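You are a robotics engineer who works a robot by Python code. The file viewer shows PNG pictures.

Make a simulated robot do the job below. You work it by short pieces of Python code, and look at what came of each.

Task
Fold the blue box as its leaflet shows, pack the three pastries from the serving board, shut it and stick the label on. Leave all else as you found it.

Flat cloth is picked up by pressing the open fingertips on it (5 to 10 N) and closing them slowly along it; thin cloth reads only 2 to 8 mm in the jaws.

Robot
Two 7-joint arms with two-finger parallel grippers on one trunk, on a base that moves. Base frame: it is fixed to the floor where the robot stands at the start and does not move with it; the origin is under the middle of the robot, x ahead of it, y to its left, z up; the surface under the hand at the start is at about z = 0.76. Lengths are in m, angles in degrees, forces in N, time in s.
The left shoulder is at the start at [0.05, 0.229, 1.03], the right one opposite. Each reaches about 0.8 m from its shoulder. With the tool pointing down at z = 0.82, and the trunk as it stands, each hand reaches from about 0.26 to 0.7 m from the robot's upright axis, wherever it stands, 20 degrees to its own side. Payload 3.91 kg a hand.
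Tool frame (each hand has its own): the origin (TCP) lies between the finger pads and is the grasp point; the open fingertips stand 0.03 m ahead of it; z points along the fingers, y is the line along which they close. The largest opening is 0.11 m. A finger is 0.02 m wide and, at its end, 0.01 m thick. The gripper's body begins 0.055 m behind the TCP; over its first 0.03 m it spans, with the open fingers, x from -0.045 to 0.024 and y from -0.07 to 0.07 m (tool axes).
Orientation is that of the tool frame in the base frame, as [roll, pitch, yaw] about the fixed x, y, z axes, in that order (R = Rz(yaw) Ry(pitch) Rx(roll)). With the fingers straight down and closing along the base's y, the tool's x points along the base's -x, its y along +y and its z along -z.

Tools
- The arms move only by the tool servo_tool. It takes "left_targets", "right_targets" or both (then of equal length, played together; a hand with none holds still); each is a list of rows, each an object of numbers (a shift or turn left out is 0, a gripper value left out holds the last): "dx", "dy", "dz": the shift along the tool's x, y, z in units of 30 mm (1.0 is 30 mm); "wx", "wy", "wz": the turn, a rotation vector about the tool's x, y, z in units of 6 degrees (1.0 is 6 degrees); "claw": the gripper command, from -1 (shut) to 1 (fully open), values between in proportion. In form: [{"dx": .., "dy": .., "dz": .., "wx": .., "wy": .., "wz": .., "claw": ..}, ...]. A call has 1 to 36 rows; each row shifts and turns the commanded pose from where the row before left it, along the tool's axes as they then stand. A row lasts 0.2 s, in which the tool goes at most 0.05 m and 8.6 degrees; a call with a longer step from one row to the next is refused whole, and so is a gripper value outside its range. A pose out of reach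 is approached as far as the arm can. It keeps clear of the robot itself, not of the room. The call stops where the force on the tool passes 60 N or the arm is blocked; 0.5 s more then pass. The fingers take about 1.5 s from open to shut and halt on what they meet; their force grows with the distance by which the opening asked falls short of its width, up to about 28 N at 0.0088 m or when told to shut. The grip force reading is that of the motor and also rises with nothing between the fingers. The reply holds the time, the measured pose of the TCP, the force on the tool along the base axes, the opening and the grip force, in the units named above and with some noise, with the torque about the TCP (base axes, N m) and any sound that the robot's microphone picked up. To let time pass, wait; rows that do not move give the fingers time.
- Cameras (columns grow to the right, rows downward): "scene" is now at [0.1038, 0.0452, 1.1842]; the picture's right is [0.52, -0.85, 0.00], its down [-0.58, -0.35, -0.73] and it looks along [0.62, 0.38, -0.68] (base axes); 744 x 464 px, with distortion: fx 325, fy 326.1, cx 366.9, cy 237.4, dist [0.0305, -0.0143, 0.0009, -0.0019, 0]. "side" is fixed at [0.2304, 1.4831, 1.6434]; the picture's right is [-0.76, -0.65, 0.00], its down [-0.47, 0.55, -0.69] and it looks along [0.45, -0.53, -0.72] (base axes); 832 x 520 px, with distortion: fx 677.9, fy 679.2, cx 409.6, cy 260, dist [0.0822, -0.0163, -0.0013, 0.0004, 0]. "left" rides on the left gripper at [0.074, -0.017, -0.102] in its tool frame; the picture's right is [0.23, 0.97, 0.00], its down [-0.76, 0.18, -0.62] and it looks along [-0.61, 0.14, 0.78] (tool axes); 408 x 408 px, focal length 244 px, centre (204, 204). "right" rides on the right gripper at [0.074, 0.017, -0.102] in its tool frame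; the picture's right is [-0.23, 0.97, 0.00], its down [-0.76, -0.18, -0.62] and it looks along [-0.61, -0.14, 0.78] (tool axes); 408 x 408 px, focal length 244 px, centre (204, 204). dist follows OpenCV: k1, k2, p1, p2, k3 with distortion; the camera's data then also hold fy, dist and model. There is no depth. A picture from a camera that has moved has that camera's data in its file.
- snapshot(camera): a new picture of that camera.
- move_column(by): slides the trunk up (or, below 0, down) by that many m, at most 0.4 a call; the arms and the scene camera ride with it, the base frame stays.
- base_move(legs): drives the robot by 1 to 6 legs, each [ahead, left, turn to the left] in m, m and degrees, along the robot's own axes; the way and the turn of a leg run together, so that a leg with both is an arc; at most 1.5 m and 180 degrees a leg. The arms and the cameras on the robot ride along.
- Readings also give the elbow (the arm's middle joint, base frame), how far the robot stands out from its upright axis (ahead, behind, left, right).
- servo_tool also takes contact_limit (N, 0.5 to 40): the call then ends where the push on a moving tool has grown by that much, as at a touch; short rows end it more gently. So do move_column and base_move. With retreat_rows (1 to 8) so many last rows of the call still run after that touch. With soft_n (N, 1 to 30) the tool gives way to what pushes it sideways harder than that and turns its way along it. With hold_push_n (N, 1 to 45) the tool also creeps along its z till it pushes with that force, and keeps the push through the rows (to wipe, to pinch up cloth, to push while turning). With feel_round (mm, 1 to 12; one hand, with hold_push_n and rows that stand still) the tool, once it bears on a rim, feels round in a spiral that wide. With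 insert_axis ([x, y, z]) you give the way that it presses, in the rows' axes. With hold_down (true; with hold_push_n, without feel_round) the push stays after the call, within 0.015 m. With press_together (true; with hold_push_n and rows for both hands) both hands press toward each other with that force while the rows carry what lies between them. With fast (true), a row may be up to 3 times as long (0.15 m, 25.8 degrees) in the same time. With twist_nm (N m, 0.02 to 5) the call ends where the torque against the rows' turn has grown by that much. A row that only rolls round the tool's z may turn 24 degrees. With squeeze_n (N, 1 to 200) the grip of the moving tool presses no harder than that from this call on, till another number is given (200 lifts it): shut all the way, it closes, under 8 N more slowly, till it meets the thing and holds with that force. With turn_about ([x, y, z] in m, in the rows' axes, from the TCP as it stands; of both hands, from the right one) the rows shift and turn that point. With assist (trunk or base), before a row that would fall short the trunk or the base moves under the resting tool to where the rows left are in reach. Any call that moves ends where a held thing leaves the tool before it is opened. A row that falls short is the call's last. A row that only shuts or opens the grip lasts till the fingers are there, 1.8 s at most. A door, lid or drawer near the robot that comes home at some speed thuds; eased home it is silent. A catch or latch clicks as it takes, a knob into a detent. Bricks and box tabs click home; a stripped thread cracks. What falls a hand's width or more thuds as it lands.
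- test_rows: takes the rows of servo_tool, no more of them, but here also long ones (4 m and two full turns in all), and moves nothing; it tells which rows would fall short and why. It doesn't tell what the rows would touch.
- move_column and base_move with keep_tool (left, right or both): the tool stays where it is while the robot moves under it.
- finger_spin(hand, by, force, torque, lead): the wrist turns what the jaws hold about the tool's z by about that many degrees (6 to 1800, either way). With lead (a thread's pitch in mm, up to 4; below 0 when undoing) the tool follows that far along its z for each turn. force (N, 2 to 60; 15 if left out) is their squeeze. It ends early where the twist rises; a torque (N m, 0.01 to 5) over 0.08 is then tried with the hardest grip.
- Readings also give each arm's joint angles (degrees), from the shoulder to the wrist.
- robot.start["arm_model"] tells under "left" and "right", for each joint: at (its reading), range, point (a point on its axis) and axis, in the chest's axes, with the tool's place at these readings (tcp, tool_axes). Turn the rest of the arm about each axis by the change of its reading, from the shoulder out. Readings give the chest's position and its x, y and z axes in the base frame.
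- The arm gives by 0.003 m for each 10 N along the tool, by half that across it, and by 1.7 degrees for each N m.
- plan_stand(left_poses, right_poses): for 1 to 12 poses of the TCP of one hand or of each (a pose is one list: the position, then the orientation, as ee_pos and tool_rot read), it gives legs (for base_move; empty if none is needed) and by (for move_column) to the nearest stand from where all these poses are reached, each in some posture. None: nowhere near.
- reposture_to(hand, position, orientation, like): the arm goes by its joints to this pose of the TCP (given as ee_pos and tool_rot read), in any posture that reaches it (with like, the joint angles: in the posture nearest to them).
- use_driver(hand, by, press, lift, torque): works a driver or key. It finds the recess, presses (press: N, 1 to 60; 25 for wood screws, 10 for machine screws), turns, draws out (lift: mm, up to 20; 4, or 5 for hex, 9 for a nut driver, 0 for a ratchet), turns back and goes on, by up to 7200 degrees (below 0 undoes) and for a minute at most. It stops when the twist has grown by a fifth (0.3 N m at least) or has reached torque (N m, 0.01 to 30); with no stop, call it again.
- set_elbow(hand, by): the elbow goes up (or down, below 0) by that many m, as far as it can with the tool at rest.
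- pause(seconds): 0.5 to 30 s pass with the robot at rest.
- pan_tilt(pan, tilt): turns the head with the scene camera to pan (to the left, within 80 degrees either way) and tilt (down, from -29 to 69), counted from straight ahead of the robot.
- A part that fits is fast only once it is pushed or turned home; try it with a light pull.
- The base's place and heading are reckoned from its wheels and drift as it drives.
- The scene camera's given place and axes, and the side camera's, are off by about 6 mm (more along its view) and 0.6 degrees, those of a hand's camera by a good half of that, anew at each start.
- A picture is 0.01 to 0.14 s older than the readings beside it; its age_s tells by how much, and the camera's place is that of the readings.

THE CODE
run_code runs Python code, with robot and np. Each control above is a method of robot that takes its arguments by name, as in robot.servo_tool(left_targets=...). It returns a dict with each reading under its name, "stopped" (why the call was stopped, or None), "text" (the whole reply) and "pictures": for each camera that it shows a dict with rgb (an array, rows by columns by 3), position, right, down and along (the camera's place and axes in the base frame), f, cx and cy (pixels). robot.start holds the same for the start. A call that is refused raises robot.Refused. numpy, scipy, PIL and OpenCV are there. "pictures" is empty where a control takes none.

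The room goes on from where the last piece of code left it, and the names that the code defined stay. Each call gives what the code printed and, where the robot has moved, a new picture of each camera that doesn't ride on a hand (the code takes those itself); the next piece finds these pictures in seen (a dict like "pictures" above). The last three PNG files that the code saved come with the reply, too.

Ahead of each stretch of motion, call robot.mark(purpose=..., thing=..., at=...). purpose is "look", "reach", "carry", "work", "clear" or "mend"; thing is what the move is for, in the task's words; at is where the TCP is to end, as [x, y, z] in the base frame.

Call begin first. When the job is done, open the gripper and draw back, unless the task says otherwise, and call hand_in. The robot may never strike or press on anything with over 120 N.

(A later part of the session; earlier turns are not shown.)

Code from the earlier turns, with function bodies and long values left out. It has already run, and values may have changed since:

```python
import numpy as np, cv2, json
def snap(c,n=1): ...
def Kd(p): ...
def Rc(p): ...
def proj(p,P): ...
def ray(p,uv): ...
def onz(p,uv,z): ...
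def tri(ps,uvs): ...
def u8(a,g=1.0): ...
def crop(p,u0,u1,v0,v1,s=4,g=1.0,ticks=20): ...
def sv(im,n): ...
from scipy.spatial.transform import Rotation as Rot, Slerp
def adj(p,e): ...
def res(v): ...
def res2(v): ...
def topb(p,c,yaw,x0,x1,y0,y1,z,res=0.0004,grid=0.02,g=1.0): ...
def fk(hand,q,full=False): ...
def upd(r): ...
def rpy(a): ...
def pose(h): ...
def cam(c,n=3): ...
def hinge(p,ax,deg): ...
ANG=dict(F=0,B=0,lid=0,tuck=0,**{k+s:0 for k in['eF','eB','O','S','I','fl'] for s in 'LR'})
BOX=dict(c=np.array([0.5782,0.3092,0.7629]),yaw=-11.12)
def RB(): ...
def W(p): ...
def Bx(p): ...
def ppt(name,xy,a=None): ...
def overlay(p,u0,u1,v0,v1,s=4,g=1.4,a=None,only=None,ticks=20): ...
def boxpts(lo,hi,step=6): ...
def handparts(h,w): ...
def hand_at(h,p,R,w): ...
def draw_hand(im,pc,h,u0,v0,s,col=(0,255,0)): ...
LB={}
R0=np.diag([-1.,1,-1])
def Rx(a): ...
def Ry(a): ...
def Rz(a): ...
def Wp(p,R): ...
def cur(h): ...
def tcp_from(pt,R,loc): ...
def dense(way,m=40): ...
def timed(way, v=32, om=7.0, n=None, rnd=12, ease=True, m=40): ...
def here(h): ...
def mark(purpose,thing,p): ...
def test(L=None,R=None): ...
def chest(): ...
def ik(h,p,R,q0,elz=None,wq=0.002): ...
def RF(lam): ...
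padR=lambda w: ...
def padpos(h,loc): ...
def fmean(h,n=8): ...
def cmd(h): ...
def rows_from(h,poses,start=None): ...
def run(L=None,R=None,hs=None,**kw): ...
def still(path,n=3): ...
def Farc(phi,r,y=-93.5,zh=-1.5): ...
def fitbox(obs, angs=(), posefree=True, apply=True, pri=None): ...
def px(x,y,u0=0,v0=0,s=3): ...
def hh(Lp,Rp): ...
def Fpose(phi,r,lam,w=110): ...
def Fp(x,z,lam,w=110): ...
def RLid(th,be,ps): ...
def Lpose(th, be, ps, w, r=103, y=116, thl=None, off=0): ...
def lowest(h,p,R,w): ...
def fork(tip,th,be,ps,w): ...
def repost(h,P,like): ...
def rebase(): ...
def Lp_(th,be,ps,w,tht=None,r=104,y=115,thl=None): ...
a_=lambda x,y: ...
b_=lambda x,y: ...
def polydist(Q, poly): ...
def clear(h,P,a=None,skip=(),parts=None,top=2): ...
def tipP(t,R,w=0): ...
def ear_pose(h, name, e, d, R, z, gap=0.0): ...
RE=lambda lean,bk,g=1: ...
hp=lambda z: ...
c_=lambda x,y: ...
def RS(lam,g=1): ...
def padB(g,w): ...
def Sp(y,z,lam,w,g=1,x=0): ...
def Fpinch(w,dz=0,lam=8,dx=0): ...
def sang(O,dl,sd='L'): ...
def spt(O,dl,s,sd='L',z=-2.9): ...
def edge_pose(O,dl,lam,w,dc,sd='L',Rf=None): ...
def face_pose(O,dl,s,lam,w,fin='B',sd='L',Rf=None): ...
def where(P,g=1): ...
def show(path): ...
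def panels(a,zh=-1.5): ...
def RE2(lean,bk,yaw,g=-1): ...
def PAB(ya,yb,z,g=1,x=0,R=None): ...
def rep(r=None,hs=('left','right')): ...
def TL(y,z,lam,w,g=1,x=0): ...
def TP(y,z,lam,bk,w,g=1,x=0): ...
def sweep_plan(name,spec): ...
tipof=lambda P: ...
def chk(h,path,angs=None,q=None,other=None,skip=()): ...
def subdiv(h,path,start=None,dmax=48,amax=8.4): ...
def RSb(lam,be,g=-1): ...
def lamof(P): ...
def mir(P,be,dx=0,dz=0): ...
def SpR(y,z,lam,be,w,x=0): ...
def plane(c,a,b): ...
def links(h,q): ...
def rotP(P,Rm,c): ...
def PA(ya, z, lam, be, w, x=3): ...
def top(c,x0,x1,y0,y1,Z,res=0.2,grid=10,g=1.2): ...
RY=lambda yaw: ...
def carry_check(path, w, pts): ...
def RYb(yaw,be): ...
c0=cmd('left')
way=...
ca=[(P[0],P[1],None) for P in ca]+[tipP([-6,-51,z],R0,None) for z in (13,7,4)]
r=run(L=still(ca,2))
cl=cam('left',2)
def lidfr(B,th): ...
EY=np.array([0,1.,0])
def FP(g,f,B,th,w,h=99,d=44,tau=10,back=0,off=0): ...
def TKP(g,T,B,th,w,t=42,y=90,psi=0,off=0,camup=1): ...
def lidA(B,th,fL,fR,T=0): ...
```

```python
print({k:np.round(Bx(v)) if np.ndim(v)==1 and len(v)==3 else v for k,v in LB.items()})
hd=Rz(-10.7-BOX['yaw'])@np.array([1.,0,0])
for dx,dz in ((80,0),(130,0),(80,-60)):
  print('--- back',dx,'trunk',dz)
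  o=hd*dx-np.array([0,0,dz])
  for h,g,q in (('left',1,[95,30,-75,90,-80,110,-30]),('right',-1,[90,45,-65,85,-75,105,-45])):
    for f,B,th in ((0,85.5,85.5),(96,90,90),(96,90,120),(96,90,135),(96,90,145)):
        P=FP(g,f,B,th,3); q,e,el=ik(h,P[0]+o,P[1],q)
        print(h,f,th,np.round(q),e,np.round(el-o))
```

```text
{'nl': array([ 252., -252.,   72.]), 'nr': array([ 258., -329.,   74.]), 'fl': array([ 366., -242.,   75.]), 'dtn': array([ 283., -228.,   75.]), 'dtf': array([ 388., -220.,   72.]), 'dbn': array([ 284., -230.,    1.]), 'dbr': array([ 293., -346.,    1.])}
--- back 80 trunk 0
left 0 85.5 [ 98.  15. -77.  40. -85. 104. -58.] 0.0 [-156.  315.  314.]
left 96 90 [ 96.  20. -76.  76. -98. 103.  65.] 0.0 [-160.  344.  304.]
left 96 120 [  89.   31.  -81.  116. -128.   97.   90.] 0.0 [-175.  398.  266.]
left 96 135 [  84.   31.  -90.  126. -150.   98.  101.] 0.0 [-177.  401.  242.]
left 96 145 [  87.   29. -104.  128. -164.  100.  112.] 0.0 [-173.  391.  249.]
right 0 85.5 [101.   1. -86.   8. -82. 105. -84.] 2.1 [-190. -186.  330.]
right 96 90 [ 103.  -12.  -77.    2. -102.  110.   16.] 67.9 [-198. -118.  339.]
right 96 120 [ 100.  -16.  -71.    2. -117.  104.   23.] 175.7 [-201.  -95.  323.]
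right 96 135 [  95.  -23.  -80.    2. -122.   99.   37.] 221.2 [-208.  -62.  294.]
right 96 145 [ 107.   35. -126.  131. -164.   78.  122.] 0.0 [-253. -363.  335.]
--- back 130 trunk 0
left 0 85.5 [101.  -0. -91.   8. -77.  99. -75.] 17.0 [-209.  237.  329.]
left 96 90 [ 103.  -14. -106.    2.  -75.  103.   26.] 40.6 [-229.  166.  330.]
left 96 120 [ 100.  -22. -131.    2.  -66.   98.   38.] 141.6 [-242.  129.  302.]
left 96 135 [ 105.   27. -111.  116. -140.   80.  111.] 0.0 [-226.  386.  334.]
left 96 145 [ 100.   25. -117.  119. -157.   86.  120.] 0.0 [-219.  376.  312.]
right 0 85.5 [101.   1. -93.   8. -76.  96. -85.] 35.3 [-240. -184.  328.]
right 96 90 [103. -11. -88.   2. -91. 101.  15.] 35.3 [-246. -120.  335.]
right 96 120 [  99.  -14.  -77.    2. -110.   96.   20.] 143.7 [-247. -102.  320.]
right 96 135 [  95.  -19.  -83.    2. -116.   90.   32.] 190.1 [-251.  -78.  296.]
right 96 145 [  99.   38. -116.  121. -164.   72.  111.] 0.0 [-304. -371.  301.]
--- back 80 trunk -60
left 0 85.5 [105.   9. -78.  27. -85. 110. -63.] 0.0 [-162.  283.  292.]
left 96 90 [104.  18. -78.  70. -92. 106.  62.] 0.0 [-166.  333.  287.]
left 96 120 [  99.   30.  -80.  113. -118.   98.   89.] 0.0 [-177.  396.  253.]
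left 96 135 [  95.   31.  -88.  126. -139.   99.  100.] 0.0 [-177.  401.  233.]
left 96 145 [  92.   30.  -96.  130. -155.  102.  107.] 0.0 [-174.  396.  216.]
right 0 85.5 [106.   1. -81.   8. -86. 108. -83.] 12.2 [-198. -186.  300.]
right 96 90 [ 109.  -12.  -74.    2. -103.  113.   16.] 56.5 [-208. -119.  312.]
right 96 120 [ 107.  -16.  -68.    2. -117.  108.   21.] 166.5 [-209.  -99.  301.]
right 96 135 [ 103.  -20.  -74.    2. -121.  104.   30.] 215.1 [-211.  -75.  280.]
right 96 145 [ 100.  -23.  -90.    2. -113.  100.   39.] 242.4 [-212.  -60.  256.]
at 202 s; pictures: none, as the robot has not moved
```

```python
def sh(P,dx): return (P[0]+np.array([dx,0,0]),P[1],P[2])
def follow(h,path,q,every=3,ang=None,skip=()):
    for i,P in enumerate(path):
        q,e,el=ik(h,P[0],P[1],q)
        if i%every==0 or i==len(path)-1 or e>0.5: print(' ',h,i,np.round(tipof(P)),np.round(q),e,el)
    return q
TAU=6
print([clear('left',FP(1,f,88,88,3,h=101,d=46,tau=TAU),lidA(88,88,f,f),skip=[('flL','f')],top=2) for f in (-10,0,20,45,70,97)])
QQ={}
for h,g,q in (('left',1,[95,30,-75,90,-80,110,-30]),('right',-1,[90,45,-65,85,-75,105,-45])):
    path=[FP(g,f,90,90,3,h=101,d=46,tau=TAU) for f in np.linspace(0,96,8)]+[sh(FP(g,96,90,th,3,h=101,d=46,tau=TAU),60*(th-90)/54) for th in np.linspace(96,144,9)]
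    q=follow(h,path,q); QQ[h]=q
    back=sh(FP(g,90,90,144,26,h=101,d=46,tau=TAU,back=45),60)
    for camup in (1,-1):
        pre=sh(TKP(g,0,90,144,26,y=135,camup=camup),60)
        print(h,'camup',camup,'turn',np.degrees(Rot.from_matrix(back[1].T@pre[1]).magnitude()))
        path=timed([back,pre])+[sh(TKP(g,T,90,144+max(0,T-60)*0.35,3,camup=camup),60) for T in np.linspace(0,100,11)]
        follow(h,path,q,every=5)
```

```text
[[(13.3, 'tuck', 'cam'), (35.8, 'lid', 'fm')], [(14.4, 'tuck', 'cam'), (36.1, 'lid', 'fm')], [(19.6, 'tuck', 'cam'), (35.6, 'lid', 'fp')], [(27.5, 'tuck', 'cam'), (34.6, 'tuck', 'body')], [(31.9, 'tuck', 'body'), (31.9, 'tuck', 'cam')], [(22.6, 'tuck', 'body'), (28.8, 'tuck', 'wrist')]]
  left 0 [ 77. 156. 176.] [ 95.  32. -74.  83. -85. 104. -34.] 0.0 [-100.  401.  297.]
  left 3 [ 47. 145. 176.] [ 96.  35. -75.  94. -85. 102.  16.] 0.0 [-106.  412.  301.]
  left 6 [ 31. 116. 176.] [ 98.  30. -77.  96. -86. 103.  64.] 0.0 [-96. 388. 312.]
  left 9 [ 25. 105. 165.] [ 98.  31. -80. 108. -97.  99.  86.] 0.0 [-98. 392. 312.]
  left 12 [ 20. 105. 140.] [  96.   33.  -86.  124. -118.   96.   98.] 0.0 [-101.  403.  300.]
  left 15 [ 25. 105. 109.] [  92.   32.  -98.  132. -146.   99.  110.] 0.0 [-96. 396. 274.]
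  left 16 [ 28. 105.  98.] [  90.   30. -104.  132. -156.  100.  113.] 0.0 [-94. 390. 263.]
left camup 1 turn 123.52248781407009
  left 0 [-11. 110. 121.] [  93.   32. -101.  141. -150.  104.  111.] 0.0 [-97. 397. 279.]
  left 5 [-13. 114. 130.] [  90.   54.  -87.  141. -129.   70.  107.] 0.0 [-167.  497.  270.]
  left 10 [-16. 119. 147.] [ 84.  69. -81. 131. -90.  41.  84.] 0.0 [-231.  543.  258.]
  left 15 [-19. 127. 170.] [ 65.  71. -68. 118. -37.  39.  47.] 0.0 [-251.  550.  226.]
  left 20 [-18.  90. 188.] [ 56.  63. -64. 112. -17.  40.  38.] 0.0 [-225.  528.  188.]
  left 25 [-25.  90. 154.] [ 42.  60. -53. 112. -26.  42. -10.] 0.0 [-239.  521.  149.]
  left 30 [-11.  90.  91.] [ 27.  49. -39. 103. -39.  51. -74.] 0.0 [-254.  487.   85.]
left camup -1 turn 116.59850574030656
  left 0 [-10. 110. 122.] [  94.   31. -104.  142. -154.  105.  110.] 0.0 [-95. 393. 281.]
  left 2 [ -7. 112. 131.] [ 103.   33. -118.  144. -164.   95.  111.] 7.3 [-106.  406.  321.]
  left 3 [ -6. 113. 136.] [ 132.   10. -147.  144. -164.   82.  145.] 14.3 [-140.  294.  463.]
  left 4 [ -5. 113. 140.] [ 133.    8. -147.  144. -164.   82.  142.] 24.8 [-143.  288.  467.]
  left 5 [ -5. 114. 145.] [ 134.    7. -147.  144. -164.   82.  140.] 39.0 [-147.  283.  472.]
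  left 6 [ -4. 115. 149.] [ 136.    6. -147.  144. -164.   82.  137.] 54.0 [-152.  279.  478.]
  left 7 [ -5. 116. 153.] [ 137.    6. -147.  144. -164.   80.  134.] 69.4 [-157.  277.  484.]
  left 10 [ -7. 119. 166.] [  12.   61.  -28.  138. -155.   16.    9.] 0.0 [-312.  535.  119.]
  left 15 [-14. 129. 182.] [  79.   75.  -96.  120. -164.  -30.   15.] 0.0 [-261.  557.  247.]
  left 20 [-22.  90. 182.] [  97.   63. -115.  113. -161.  -40.   -3.] 0.0 [-206.  528.  278.]
  left 25 [-23.  90. 147.] [  87.   63. -110.  111. -164.  -40.  -56.] 0.0 [-203.  525.  253.]
  left 29 [-11.  90.  91.] [  78.   58. -108.  103. -164.  -44. -116.] 0.0 [-189.  512.  225.]
  right 0 [  77. -156.  176.] [ 94.  31. -73.  75. -87. 106. -48.] 0.0 [-151. -348.  295.]
  right 3 [  47. -145.  176.] [ 94.  35. -73.  89. -87. 104.   2.] 0.0 [-164. -367.  294.]
  right 6 [  31. -116.  176.] [ 96.  32. -75.  94. -89. 104.  50.] 0.0 [-155. -353.  301.]
  right 9 [  25. -105.  165.] [ 95.  35. -76. 107. -98.  98.  72.] 0.0 [-164. -367.  295.]
  right 12 [  20. -105.  140.] [  90.   41.  -80.  124. -120.   91.   83.] 0.0 [-182. -391.  273.]
  right 15 [  25. -105.  109.] [  82.   43.  -89.  134. -151.   88.   93.] 0.0 [-193. -401.  237.]
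  right 16 [  28. -105.   98.] [  79.   44.  -93.  135. -163.   87.   96.] 0.0 [-196. -401.  223.]
right camup 1 turn 123.52248781407009
  right 0 [ -11. -110.  121.] [  83.   48.  -91.  143. -157.   90.   93.] 0.0 [-210. -417.  240.]
  right 5 [ -13. -114.  130.] [  83.   64.  -80.  136. -119.   59.   84.] 0.0 [-281. -466.  254.]
  right 10 [ -16. -119.  147.] [ 77.  70. -73. 121. -70.  47.  56.] 0.0 [-313. -478.  246.]
  right 15 [ -19. -127.  170.] [ 65.  67. -65. 104. -32.  57.  38.] 0.0 [-308. -473.  217.]
  right 20 [-18. -90. 188.] [ 59.  60. -64. 100. -16.  58.  38.] 0.0 [-282. -454.  187.]
  right 25 [-25. -90. 154.] [ 46.  57. -53. 100. -23.  60. -12.] 0.0 [-293. -446.  151.]
  right 30 [-11. -90.  91.] [ 34.  47. -41.  90. -35.  67. -76.] 0.0 [-294. -412.   94.]
right camup -1 turn 116.59850574030656
  right 0 [ -10. -110.  122.] [  73.   48.  -84.  144. -164.   91.   84.] 1.0 [-217. -417.  205.]
  right 1 [  -8. -111.  126.] [ 109.   45. -122.  144. -164.   78.  106.] 6.2 [-208. -409.  332.]
  right 2 [  -7. -112.  131.] [  77.   57.  -88.  144. -164.   74.   78.] 14.4 [-250. -446.  228.]
  right 3 [  -6. -113.  136.] [   6.   14.  -12.  144. -164.   74.    2.] 10.6 [-367. -262.  -29.]
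  right 4 [  -5. -113.  140.] [   2.   -8.   -1.  144. -158.   76.  -28.] 4.8 [-383. -145.  -38.]
  right 5 [  -5. -114.  145.] [   1.   -4.    2.  144. -149.   74.  -32.] 0.0 [-387. -166.  -40.]
  right 10 [  -7. -119.  166.] [   7.    9.   13.  128. -102.   72.  -66.] 0.0 [-364. -241.  -33.]
  right 15 [ -14. -129.  182.] [ 21.  14.  14. 106. -76.  91. -95.] 0.0 [-294. -276.   -3.]
  right 20 [-22. -90. 182.] [  27.   11.    8.  101.  -75.   98. -114.] 0.0 [-262. -260.    8.]
  right 25 [-23. -90. 147.] [  24.    8.   11.   98.  -78.  103. -169.] 0.0 [-274. -240.   -3.]
  right 26 [-23. -90. 131.] [  26.   -4.   21.  101.  -89.  115. -172.] 30.6 [-261. -184.   -1.]
  right 27 [-21. -90. 116.] [  26.   -3.   20.  105.  -90.  115. -172.] 71.5 [-264. -188.   -3.]
  right 28 [-16. -90. 102.] [  23.    4.   14.  110.  -90.  107. -172.] 111.9 [-277. -222.   -8.]
  right 29 [-11. -90.  91.] [  86.   54. -117.   90. -164.  -61. -114.] 0.0 [-235. -438.  245.]
at 202 s; pictures: none, as the robot has not moved
```

```python
ce=cam('scene',6); cs=cam('side',6); cr=cam('right',4)
sv(overlay(ce,230,520,60,240,4,g=1.5,only=['lid','tuck','flL','flR']),'a.png'); sv(overlay(cs,560,720,0,150,6,g=1.6,only=['lid','tuck','flL','flR']),'b.png')
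preL=FP(1,-10,85.5,85.5,36,h=101,d=46,tau=TAU,back=44); preRr=FP(-1,0,85.5,85.5,36,h=101,d=46,tau=TAU,back=44)
c0=cmd('left'); sl=Slerp([0,1],Rot.from_matrix([R0,preL[1]]))
wayL=[(c0[0],c0[1],80),tipP([-6,-50,60],R0,80),tipP([-10,-10,130],sl(0.15).as_matrix(),66),tipP([10,110,215],sl(0.7).as_matrix(),42),tipP(tipof(preL)+[-35,0,4],sl(0.93).as_matrix(),36),preL]
goL=timed(wayL,v=38,om=7.8,rnd=20)
c1=cmd('right'); sr=Slerp([0,1],Rot.from_matrix([c1[1],preRr[1]]))
wayR=[(c1[0],c1[1],32),tipP([40,-205,205],sr(0.65).as_matrix(),36),tipP(tipof(preRr)+[-18,-10,4],sr(0.92).as_matrix(),36),preRr]
goR=timed(wayR,v=38,om=7.8,rnd=15,n=len(goL))
q=chk('left',goL); q=chk('right',goR); print([hh(a,b)[0] for a,b in zip(goL,goR)])
```

```text
0 [ -6. -51.  20.] 80 [(7.4, 'IR', 'fm'), (8.8, 'SR', 'fm')] low 20  [ 87.   3. -91.  79. -93.  88. -99.] 0.0 [-72. 242. 250.]
1 [ -6. -49.  49.] 80 [(8.7, 'IR', 'fm'), (10.1, 'SR', 'fm')] low 49  [ 89.   3. -89.  80. -91.  91. -99.] 0.0 [-72. 244. 265.]
2 [ -7. -38.  82.] 76 [(25.8, 'IR', 'fm'), (26.9, 'SR', 'fm')] low 81  [ 92.   5. -87.  82. -88.  94. -95.] 0.0 [-71. 255. 281.]
3 [ -9. -20. 112.] 70 [(58.3, 'SR', 'fm'), (93.7, 'SL', 'fp')] low 112  [ 95.   8. -84.  84. -85.  97. -90.] 0.0 [-72. 272. 296.]
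4 [ -9.  -2. 135.] 64 [(109.3, 'flL', 'body'), (144.9, 'flL', 'wrist')] low 135  [ 97.  11. -83.  86. -82.  99. -85.] 0.0 [-73. 288. 307.]
5 [ -6.  18. 150.] 60 [(37.7, 'tuck', 'body'), (39.4, 'lid', 'body')] low 149  [ 98.  14. -82.  87. -80. 100. -79.] 0.0 [-75. 305. 313.]
6 [ -2.  37. 163.] 57 [(31.8, 'tuck', 'body'), (40.5, 'lid', 'body')] low 163  [ 99.  17. -81.  88. -78. 101. -74.] 0.0 [-79. 322. 319.]
7 [  1.  57. 177.] 53 [(27.0, 'tuck', 'body'), (47.0, 'lid', 'body')] low 176  [100.  20. -80.  88. -77. 103. -68.] 0.0 [-83. 338. 324.]
8 [  4.  76. 191.] 49 [(23.3, 'tuck', 'body'), (55.0, 'lid', 'body')] low 190  [101.  23. -80.  89. -75. 104. -63.] 0.0 [-88. 354. 330.]
9 [  8.  96. 205.] 45 [(22.3, 'tuck', 'body'), (64.2, 'lid', 'body')] low 203  [103.  26. -79.  88. -73. 105. -58.] 0.0 [-94. 369. 335.]
10 [ 17. 115. 215.] 41 [(20.5, 'tuck', 'body'), (38.9, 'tuck', 'mtm')] low 213  [104.  28. -79.  87. -72. 106. -54.] 0.0 [-99. 380. 339.]
11 [ 39. 135. 219.] 39 [(15.9, 'tuck', 'body'), (26.8, 'flL', 'fm')] low 216  [104.  29. -80.  82. -73. 107. -53.] 0.0 [-101.  386.  340.]
12 [ 62. 153. 222.] 37 [(16.1, 'flL', 'fm'), (26.1, 'lid', 'fm')] low 219  [104.  30. -81.  76. -74. 108. -52.] 0.0 [-102.  388.  341.]
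13 [ 87. 160. 221.] 36 [(16.7, 'flL', 'fm'), (36.9, 'lid', 'fm')] low 217  [104.  28. -82.  69. -75. 108. -52.] 0.0 [-98. 377. 342.]
14 [103. 160. 219.] 36 [(23.7, 'flL', 'fm'), (24.2, 'flL', 'fp')] low 216  [104.  26. -82.  64. -76. 108. -53.] 0.0 [-94. 366. 342.]
0 [  12. -227.  115.] 32 [(49.4, 'flR', 'body'), (104.2, 'lid', 'body')] low 111  [ 83.  52. -69.  96. -83.  98. -84.] 0.0 [-229. -434.  251.]
1 [  15. -224.  125.] 33 [(48.4, 'flR', 'body'), (96.7, 'lid', 'body')] low 121  [ 85.  51. -69.  94. -83. 100. -81.] 0.0 [-223. -429.  256.]
2 [  18. -222.  137.] 33 [(49.9, 'flR', 'body'), (57.4, 'flR', 'fp')] low 133  [ 86.  50. -69.  93. -83. 101. -78.] 0.0 [-216. -424.  261.]
3 [  22. -219.  148.] 34 [(51.6, 'flR', 'fp'), (54.3, 'flR', 'body')] low 145  [ 88.  48. -70.  91. -82. 103. -75.] 0.0 [-209. -419.  267.]
4 [  26. -216.  160.] 34 [(46.2, 'flR', 'fp'), (61.0, 'flR', 'body')] low 157  [ 90.  46. -70.  89. -82. 105. -72.] 0.0 [-203. -413.  274.]
5 [  29. -213.  171.] 35 [(41.2, 'flR', 'fp'), (68.3, 'flR', 'body')] low 169  [ 91.  45. -70.  87. -82. 106. -69.] 0.0 [-197. -407.  280.]
6 [  33. -210.  183.] 35 [(37.3, 'flR', 'fp'), (76.6, 'flR', 'mtp')] low 181  [ 93.  43. -70.  85. -82. 108. -66.] 0.0 [-191. -400.  287.]
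7 [  37. -207.  194.] 36 [(32.9, 'flR', 'fp'), (80.1, 'tuck', 'body')] low 193  [ 94.  41. -70.  83. -81. 110. -64.] 0.0 [-185. -393.  294.]
8 [  42. -203.  204.] 36 [(27.9, 'flR', 'fp'), (70.3, 'tuck', 'cam')] low 202  [ 96.  39. -70.  80. -81. 111. -61.] 0.0 [-178. -384.  301.]
9 [  50. -195.  210.] 36 [(23.3, 'flR', 'fp'), (65.4, 'tuck', 'cam')] low 208  [ 97.  36. -71.  77. -82. 112. -59.] 0.0 [-170. -373.  306.]
10 [  60. -186.  215.] 36 [(20.1, 'flR', 'fp'), (61.5, 'tuck', 'cam')] low 213  [ 98.  34. -71.  73. -82. 112. -58.] 0.0 [-161. -359.  312.]
11 [  69. -178.  220.] 36 [(21.1, 'flR', 'fp'), (55.5, 'lid', 'fp')] low 217  [ 99.  30. -72.  69. -83. 113. -56.] 0.0 [-153. -345.  317.]
12 [  79. -170.  222.] 36 [(21.1, 'flR', 'fp'), (38.4, 'flR', 'fm')] low 219  [100.  27. -73.  64. -83. 113. -55.] 0.0 [-145. -331.  322.]
13 [  89. -164.  221.] 36 [(22.0, 'flR', 'fp'), (29.2, 'flR', 'fm')] low 218  [100.  25. -73.  60. -84. 113. -55.] 0.0 [-139. -318.  325.]
14 [  94. -161.  220.] 36 [(24.0, 'flR', 'fm'), (24.0, 'flR', 'fp')] low 216  [100.  23. -74.  58. -84. 113. -55.] 0.0 [-136. -312.  326.]
[np.float64(66.1), np.float64(57.8), np.float64(64.4), np.float64(79.8), np.float64(97.8), np.float64(108.6), np.float64(121.5), np.float64(129.1), np.float64(132.4), np.float64(136.3), np.float64(139.4), np.float64(141.8), np.float64(149.4), np.float64(151.0), np.float64(148.0)]
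at 202 s; pictures: a.png, b.png
```

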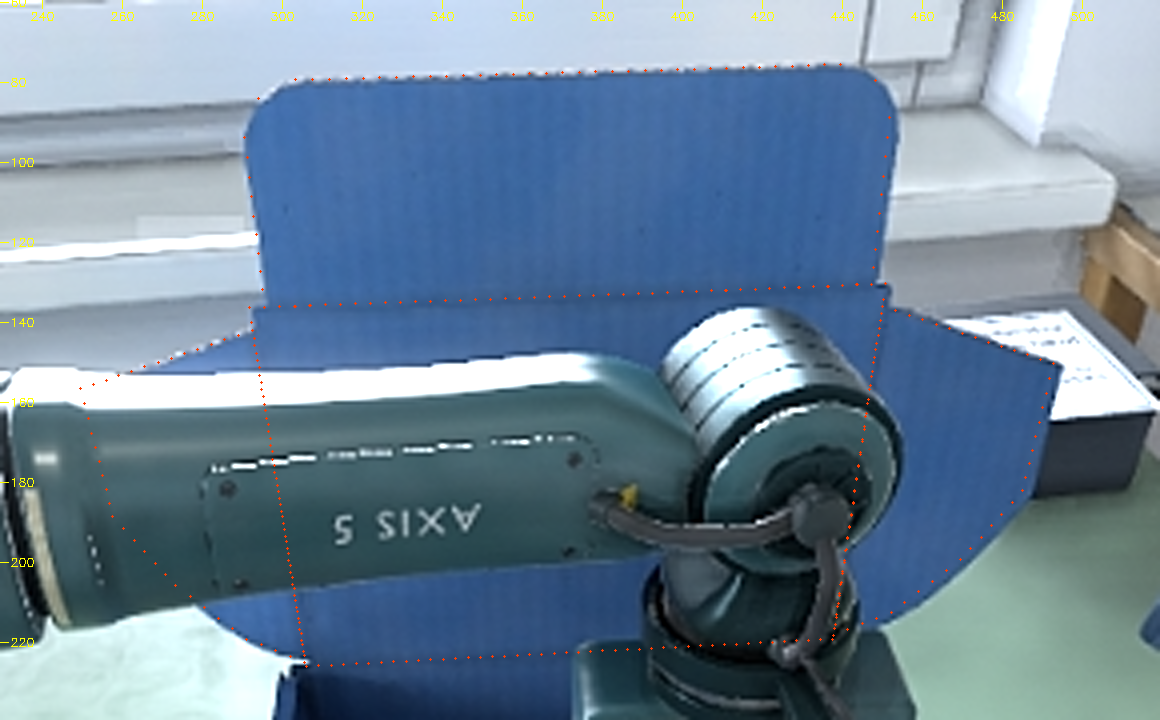

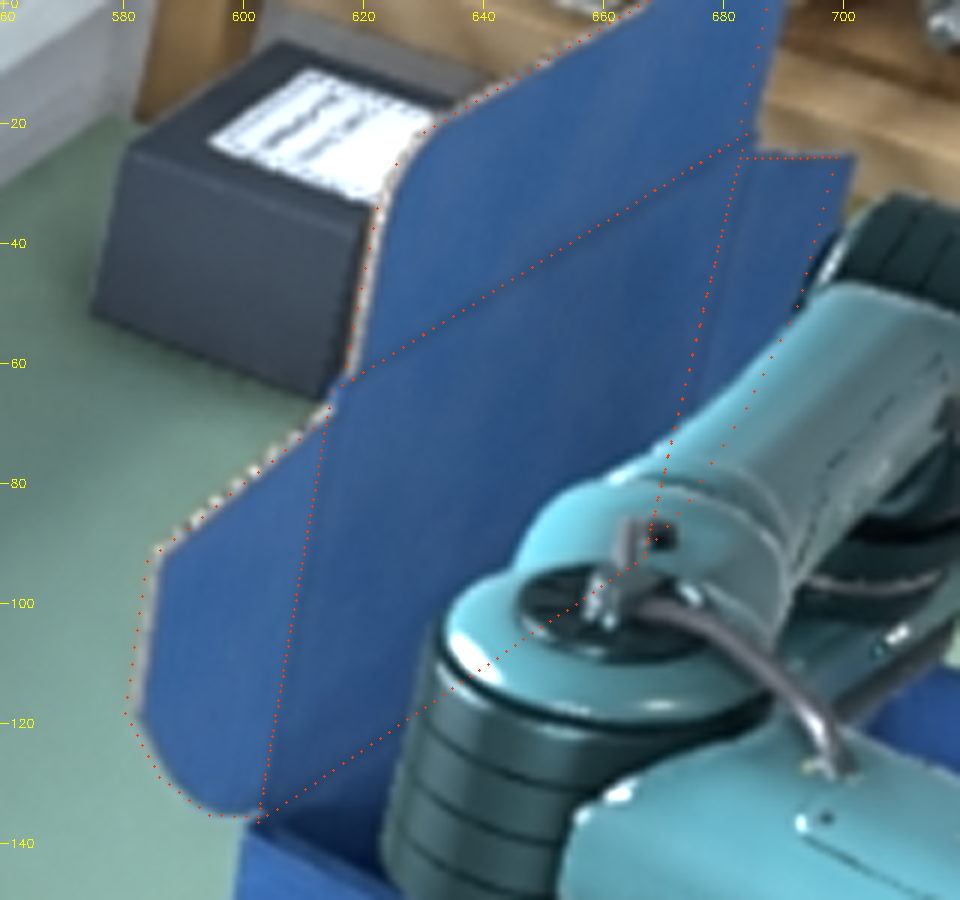

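```python
ANG['B']=86.2
preL=FP(1,-10,86.2,86.2,36,h=101,d=46,tau=TAU,back=42); preRr=FP(-1,0,86.2,86.2,36,h=101,d=46,tau=TAU,back=42)
mark('clear','swirl pastry',c0[0]+[0,0,90])
r=run(L=[(c0[0],c0[1],79)],squeeze_n=200)
wayL=[(c0[0],c0[1],79),tipP([-6,-50,60],R0,79),tipP([-16,-10,130],sl(0.15).as_matrix(),66),tipP([-4,118,213],sl(0.7).as_matrix(),42),tipP(tipof(preL)+[-40,3,6],sl(0.93).as_matrix(),36),preL]
goL=timed(wayL,v=38,om=7.8,rnd=20)
wayR=[(c1[0],c1[1],32),tipP([40,-205,205],sr(0.65).as_matrix(),36),tipP(tipof(preRr)+[-18,-10,4],sr(0.92).as_matrix(),36),preRr]
goR=timed(wayR,v=38,om=7.8,rnd=15,n=len(goL))
goR=[(P[0],P[1],36) for P in goR]
print(min(clear('left',P,top=1)[0][0] for P in goL[3:]))
mark('reach','side flaps of the lid',preL[0])
r=run(L=still(goL,1),R=still(goR,1))
cl=cam('left',4); cr=cam('right',4); ce=cam('scene',4)
sv(overlay(cl,0,408,0,300,3,g=1.4,ticks=40,only=['lid','tuck','flL','IL','SL','OL','F']),'a.png'); sv(overlay(cr,0,408,0,300,3,g=1.4,ticks=40,only=['lid','tuck','flR','IR','SR','OR','F']),'b.png')
```

```text
left meas-cmd [-0.4 -0.  -0.1]
stopped: None
left: tcp [ -6.4 -51.   33.9] rot [ 0.  -0.1 -0.3] w 79.3 g 0.1 F [ 0.1  0.3 -0.1] T [0.   0.   0.02] q [85.3, 2.6, -92.0, 79.0, -94.2, 86.9, -99.5] elb [-74. 240. 240.]
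t 202.6 chest z 1.0309
15.8
left meas-cmd [-1.2 -0.1 -0.1]
right meas-cmd [ 2.5 -1.1 -0.5]
stopped: None
left: tcp [101.6 162.6 246.8] rot [ 3.7  6.7 80.3] w 36.2 g 0.0 F [-0.4  0.2 -0.1] T [-0.01 -0.    0.06] q [107.7, 26.7, -89.0, 65.6, -71.2, 103.6, -53.4] elb [-102.  372.  358.]
right: tcp [  96.1 -164.6  247.1] rot [ -3.7   6.  -90.5] w 36.4 g 0.2 F [0.3 0.3 0. ] T [ 0.04  0.01 -0.01] q [105.7, 25.2, -86.1, 59.8, -75.4, 106.0, -55.5] elb [-150. -320.  350.]
t 206.3 chest z 1.0314
at 206 s; pictures: scene, side, a.png, b.png
```

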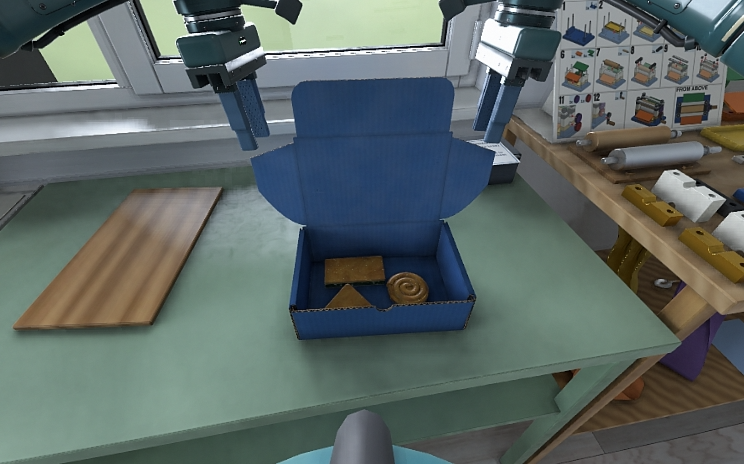

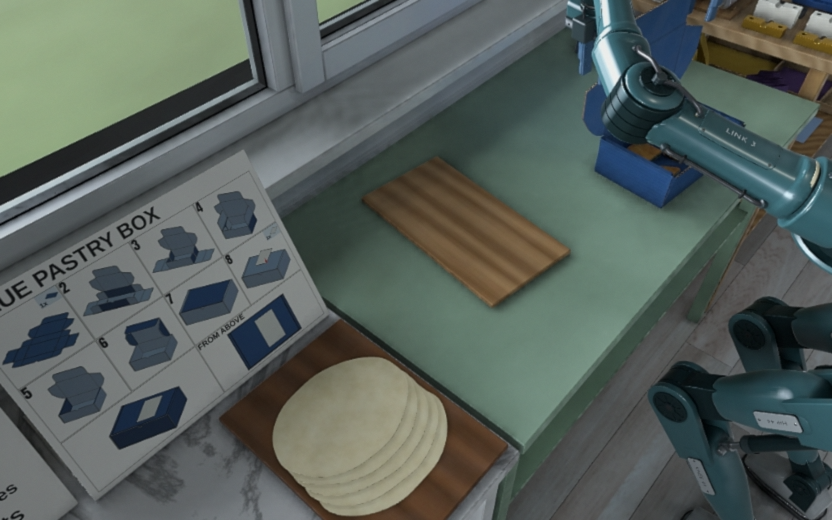

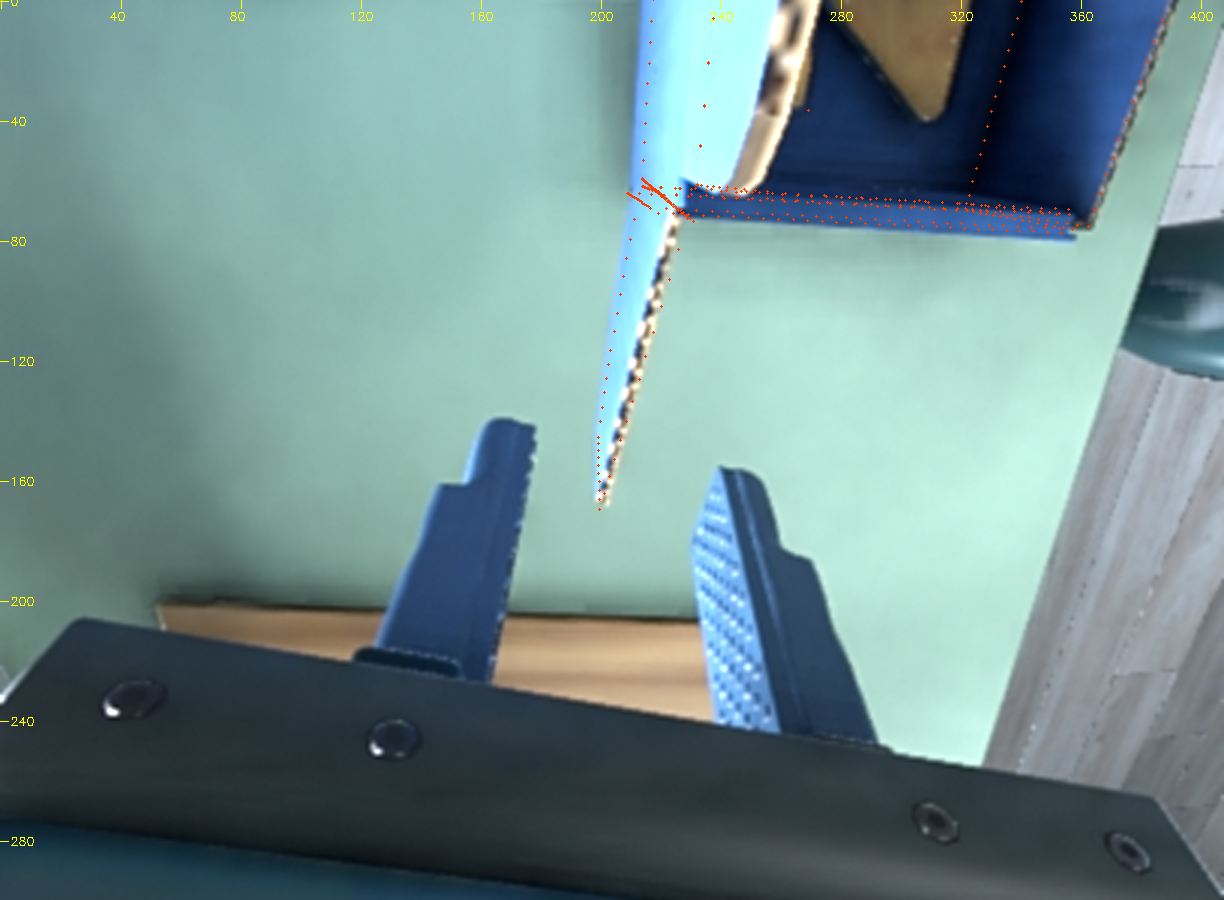

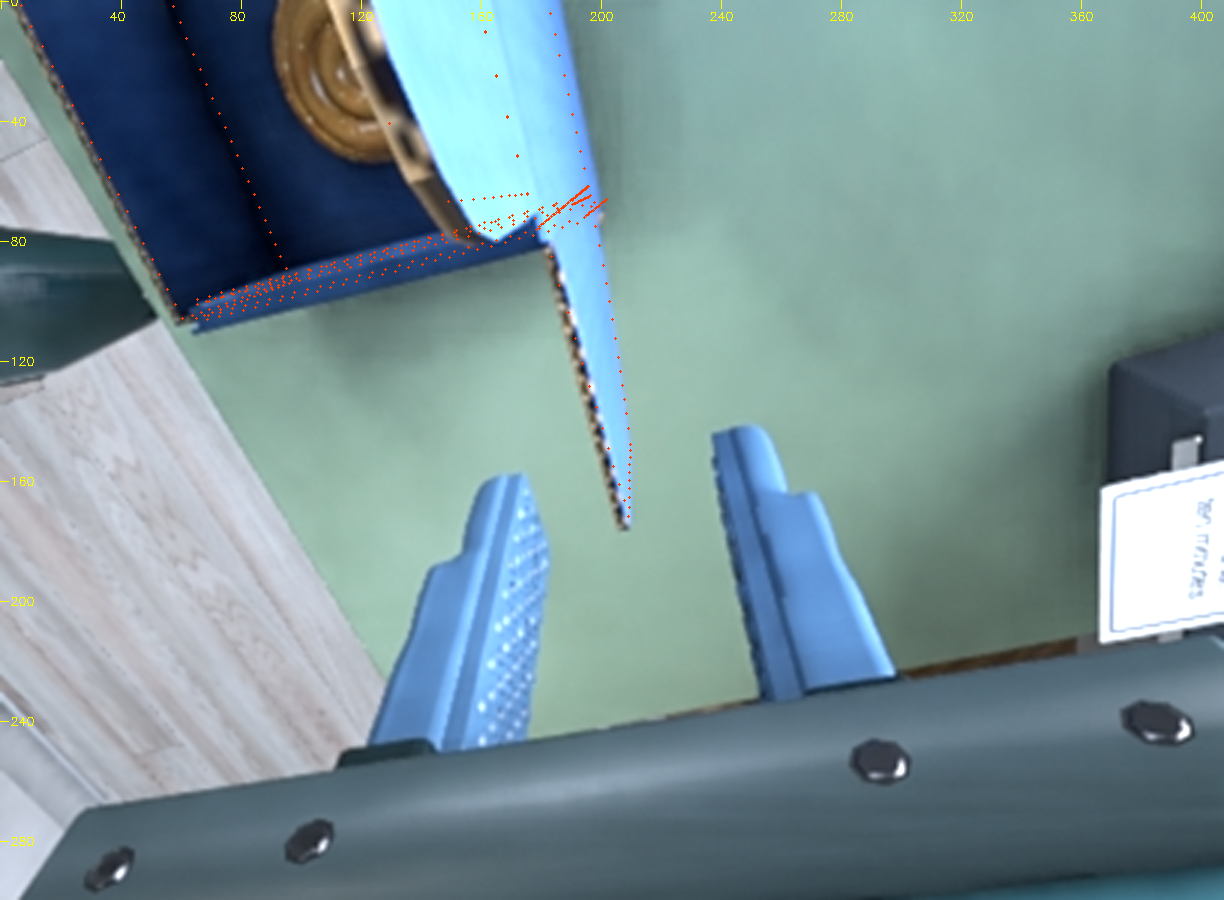

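```python
obs=[(cl,px(601,506,0,0,3),'flL',(272,177,-1.5)),(cl,px(1091,228,0,0,3),'F',(-153.5,117.5,-1.5)),(cl,px(1076,240,0,0,3),'OL',(-77,197,-3)),(cl,px(678,212,0,0,3),'flL',(296,110,-1.5),2),
(cr,px(626,529,0,0,3),'flR',(272,-177,-1.5)),(cr,px(180,323,0,0,3),'F',(-153.5,-117.5,-1.5)),(cr,px(194,334,0,0,3),'OR',(-77,-197,-3)),(cr,px(550,247,0,0,3),'flR',(296,-110,-1.5),2)]
fitbox(obs,('F','B','flL','flR','OL','OR'),posefree=True,apply=False,pri=0.2)
for c,uv,g in((cl,px(601,506,0,0,3),1),(cr,px(626,529,0,0,3),-1)):
    print(np.round(Bx(onz(c,[uv],BOX['c'][2]+0.193)[0]),1))
print(np.round(Bx(onz(cl,[px(1091,228,0,0,3)],BOX['c'][2]+0.075)[0]),1),np.round(Bx(onz(cr,[px(180,323,0,0,3)],BOX['c'][2]+0.075)[0]),1))
print(np.round(Bx(onz(cl,[px(1076,240,0,0,3)],BOX['c'][2]+0.075)[0]),1),np.round(Bx(onz(cr,[px(194,334,0,0,3)],BOX['c'][2]+0.075)[0]),1))
sv(crop(cr,330,408,100,230,8,g=1.0),'a.png'); cr_lab=cr
```

```text
shift [-3.3 -1.3 -0.4] {'F': np.float64(86.9), 'B': np.float64(85.4), 'flL': np.float64(-8.3), 'flR': np.float64(0.8), 'OL': np.float64(89.2), 'OR': np.float64(89.0)} res [ 0.3 -1.4 -0.3 -1.3 -0.4 -0.1 -0.1 -1.6 -0.3 -1.7 -0.5 -0.5  0.  -0.  -0.5 -1.8]
[100.3 175.  193. ]
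[  87.1 -180.4  193. ]
[-84.4 118.   75. ] [ -84.9 -118.9   75. ]
[-80.3 122.   75. ] [ -81.6 -123.7   75. ]
at 206 s; pictures: a.png
```

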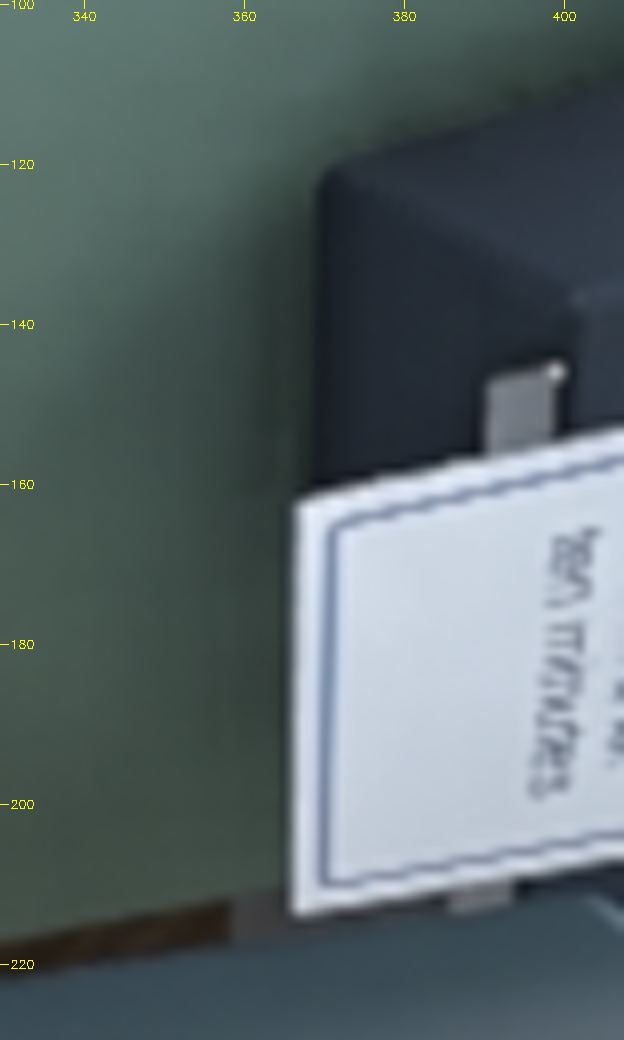

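```python
fitbox(obs,('F','B','flL','flR','OL','OR'),posefree=True,apply=True,pri=0.2)
HP,DP=101,46
pinL=FP(1,ANG['flL'],85.4,85.4,36,h=HP,d=DP,tau=TAU); pinR=FP(-1,ANG['flR'],85.4,85.4,36,h=HP,d=DP,tau=TAU)
pinR=(pinR[0]+[-1.5,0.5,0],pinR[1],36)
dL=timed([(cmd('left')[0],cmd('left')[1],36),pinL],v=16); dR=timed([(cmd('right')[0],cmd('right')[1],36),pinR],v=16,n=len(dL))
ws=[36,30,20,12][:len(dL)]+[12]*(len(dL)-4)
dL=[(P[0],P[1],w) for P,w in zip(dL,ws)]+[(pinL[0],pinL[1],0)]; dR=[(P[0],P[1],w) for P,w in zip(dR,ws)]+[(pinR[0],pinR[1],0)]
print(len(dL),len(dR))
mark('reach','side flaps of the lid',pinL[0])
r=run(L=still(dL,2),R=still(dR,2),squeeze_n=200)
cl=cam('left',4); cr=cam('right',4)
sv(overlay(cl,0,408,0,300,3,g=1.2,ticks=40,only=['lid','tuck','flL']),'a.png'); sv(overlay(cr,0,408,0,300,3,g=1.2,ticks=40,only=['lid','tuck','flR']),'b.png')
```

```text
shift [-3.3 -1.3 -0.4] {'F': np.float64(86.9), 'B': np.float64(85.4), 'flL': np.float64(-8.3), 'flR': np.float64(0.8), 'OL': np.float64(89.2), 'OR': np.float64(89.0)} res [ 0.3 -1.4 -0.3 -1.3 -0.4 -0.1 -0.1 -1.6 -0.3 -1.7 -0.5 -0.5  0.  -0.  -0.5 -1.8]
6 6
left meas-cmd [ 0.7  0.1 -0.2]
right meas-cmd [ 1.1 -1.  -1.3]
stopped: None
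left: tcp [101.5 158.8 204.9] rot [ 4.3  6.8 82.2] w 1.9 g 27.8 F [ 0.2 -0.3  0.1] T [-0.01 -0.13  0.04] q [103.8, 28.1, -89.9, 70.2, -72.5, 99.3, -50.1] elb [-99. 378. 339.]
right: tcp [  92.7 -159.7  204.4] rot [ -4.6   6.  -91.6] w 2.1 g 28.0 F [0.2 0.2 0.2] T [ 0.   -0.01 -0.02] q [101.7, 28.1, -86.7, 66.4, -76.2, 102.0, -51.5] elb [-142. -335.  328.]
t 208.6 chest z 1.0314
at 209 s; pictures: scene, side, a.png, b.png
```

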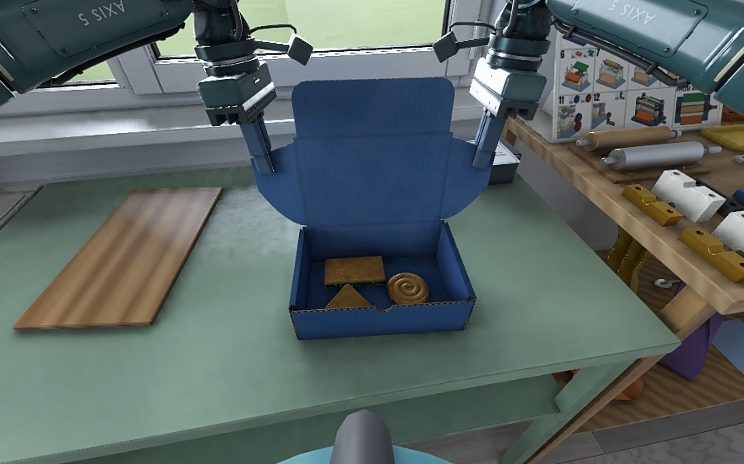

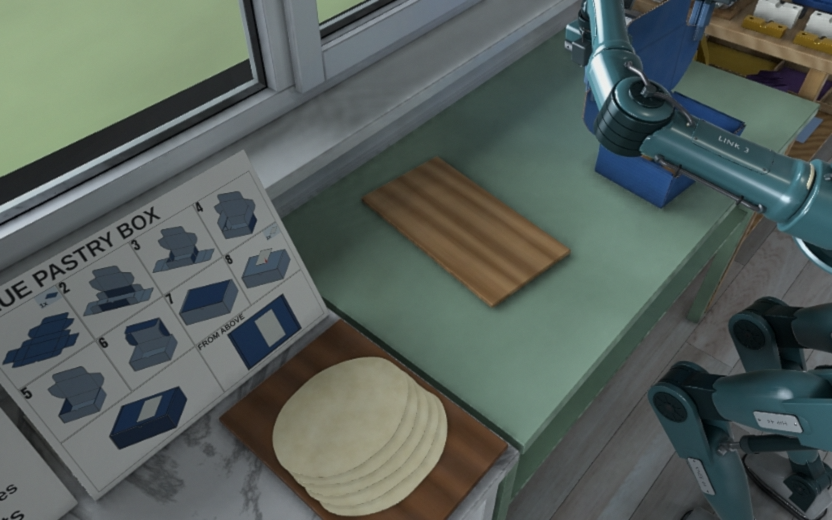

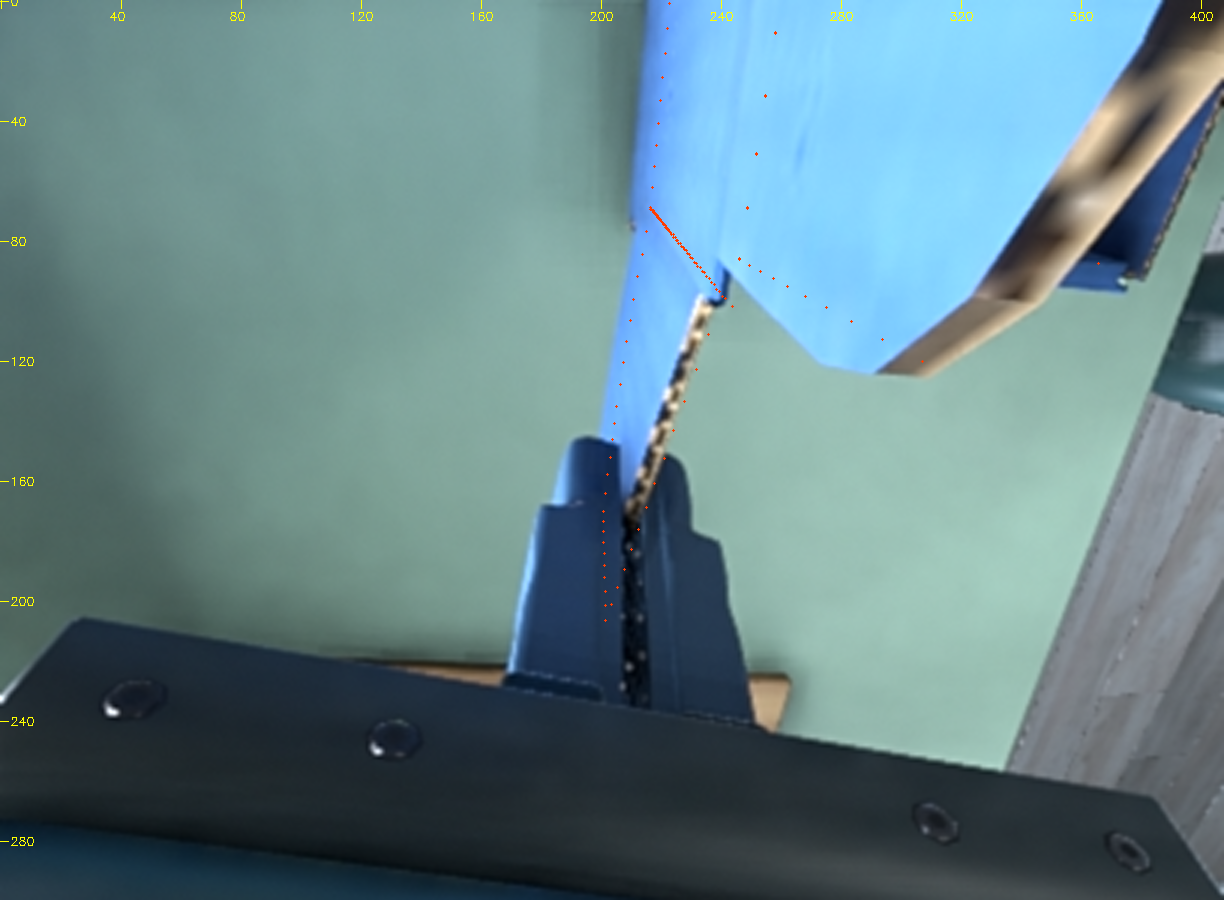

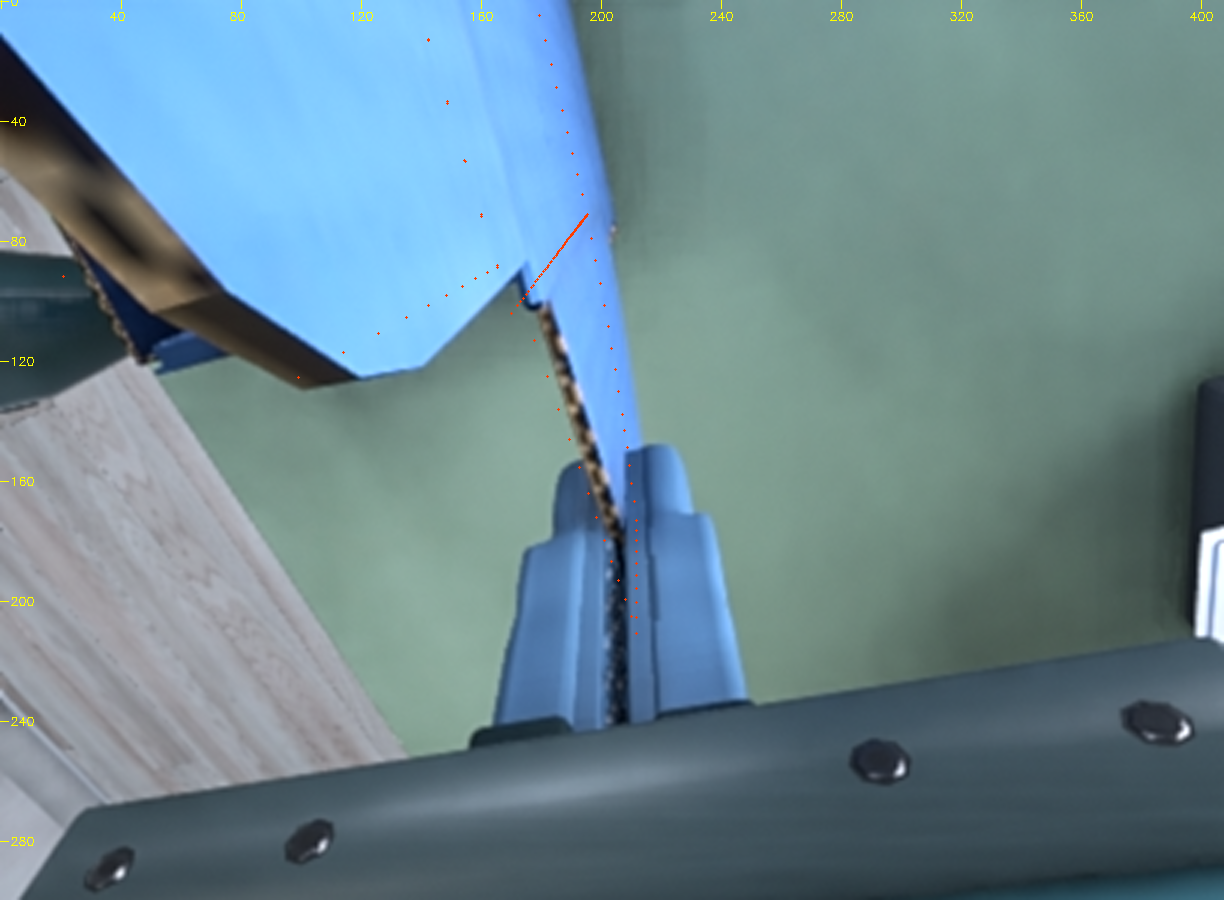

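```python
def lidstate(f0,s):  # s: row index
    pass
fs=np.array([0.04,0.11,0.19,0.27,0.35,0.43,0.51,0.59,0.67,0.75,0.82,0.885,0.94,0.98,1,1,1])
ths=np.array([85.6,86,86.5,87,87.5,88,88.5,89,89.5,90,91.5,94,97.5,102,107.5,112.5,116])
Bs=np.minimum(ths,90.0)
slide=lambda th: 75*np.clip((th-92)/(144-92),0,1)
def LP(g,f,B,th,w=0,**k): return sh(FP(g,f,B,th,w,h=HP,d=DP,tau=TAU,**k),slide(th))
pL=[LP(1,ANG['flL']+(97-ANG['flL'])*a,B,th) for a,B,th in zip(fs,Bs,ths)]
pR=[LP(-1,ANG['flR']+(97-ANG['flR'])*a,B,th) for a,B,th in zip(fs,Bs,ths)]
pR=[(P[0]+np.array([-1.5,0.5,0])*max(0,1-i/8),P[1],0) for i,P in enumerate(pR)]
for h,p in (('left',pL),('right',pR)):
    print(max(np.linalg.norm([x['wx'],x['wy'],x['wz']])*6 for x in rows_from(h,p)))
rest=[(th) for th in (120,126,132,137.5,141.5,144)]
print(robot.test_rows(left_targets=rows_from('left',pL+[LP(1,97,90,t) for t in rest]),right_targets=rows_from('right',pR+[LP(-1,97,90,t) for t in rest]))['text'][:400])
mark('work','side flaps and lid of the blue box',pL[-1][0])
r=run(L=still(pL,2),R=still(pR,2))
ce=cam('scene',4); cs=cam('side',4); cl=cam('left',3); cr=cam('right',3)
sv(crop(ce,200,560,40,360,3,g=1.4),'a.png'); sv(crop(cl,0,408,0,300,2,g=1.4,ticks=40),'b.png'); sv(crop(cr,0,408,0,300,2,g=1.4,ticks=40),'c.png')
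```

```text
8.437354281716946
7.716190171572029
every row is in reach
left meas-cmd [-0.2 -0.9  0.5]
right meas-cmd [ 0.5 -0.1 -0.7]
stopped: None
left: tcp [ 10.3 103.2 172.2] rot [   3.5   31.7 -172.1] w 2.2 g 27.8 F [-0.7 -1.6  1.8] T [ 0.15  0.19 -0.1 ] q [118.3, 30.5, -107.1, 119.3, -102.1, 77.8, 100.8] elb [-127.  394.  398.]
right: tcp [  10.9 -104.1  171. ] rot [ -3.5  31.6 172.1] w 2.1 g 28.1 F [-0.4  0.8  0.2] T [-0.01 -0.07  0.17] q [109.2, 39.7, -98.6, 120.1, -106.7, 79.6, 86.0] elb [-187. -387.  347.]
t 212.5 chest z 1.0309
at 213 s; pictures: scene, side, a.png, b.png, c.png
```

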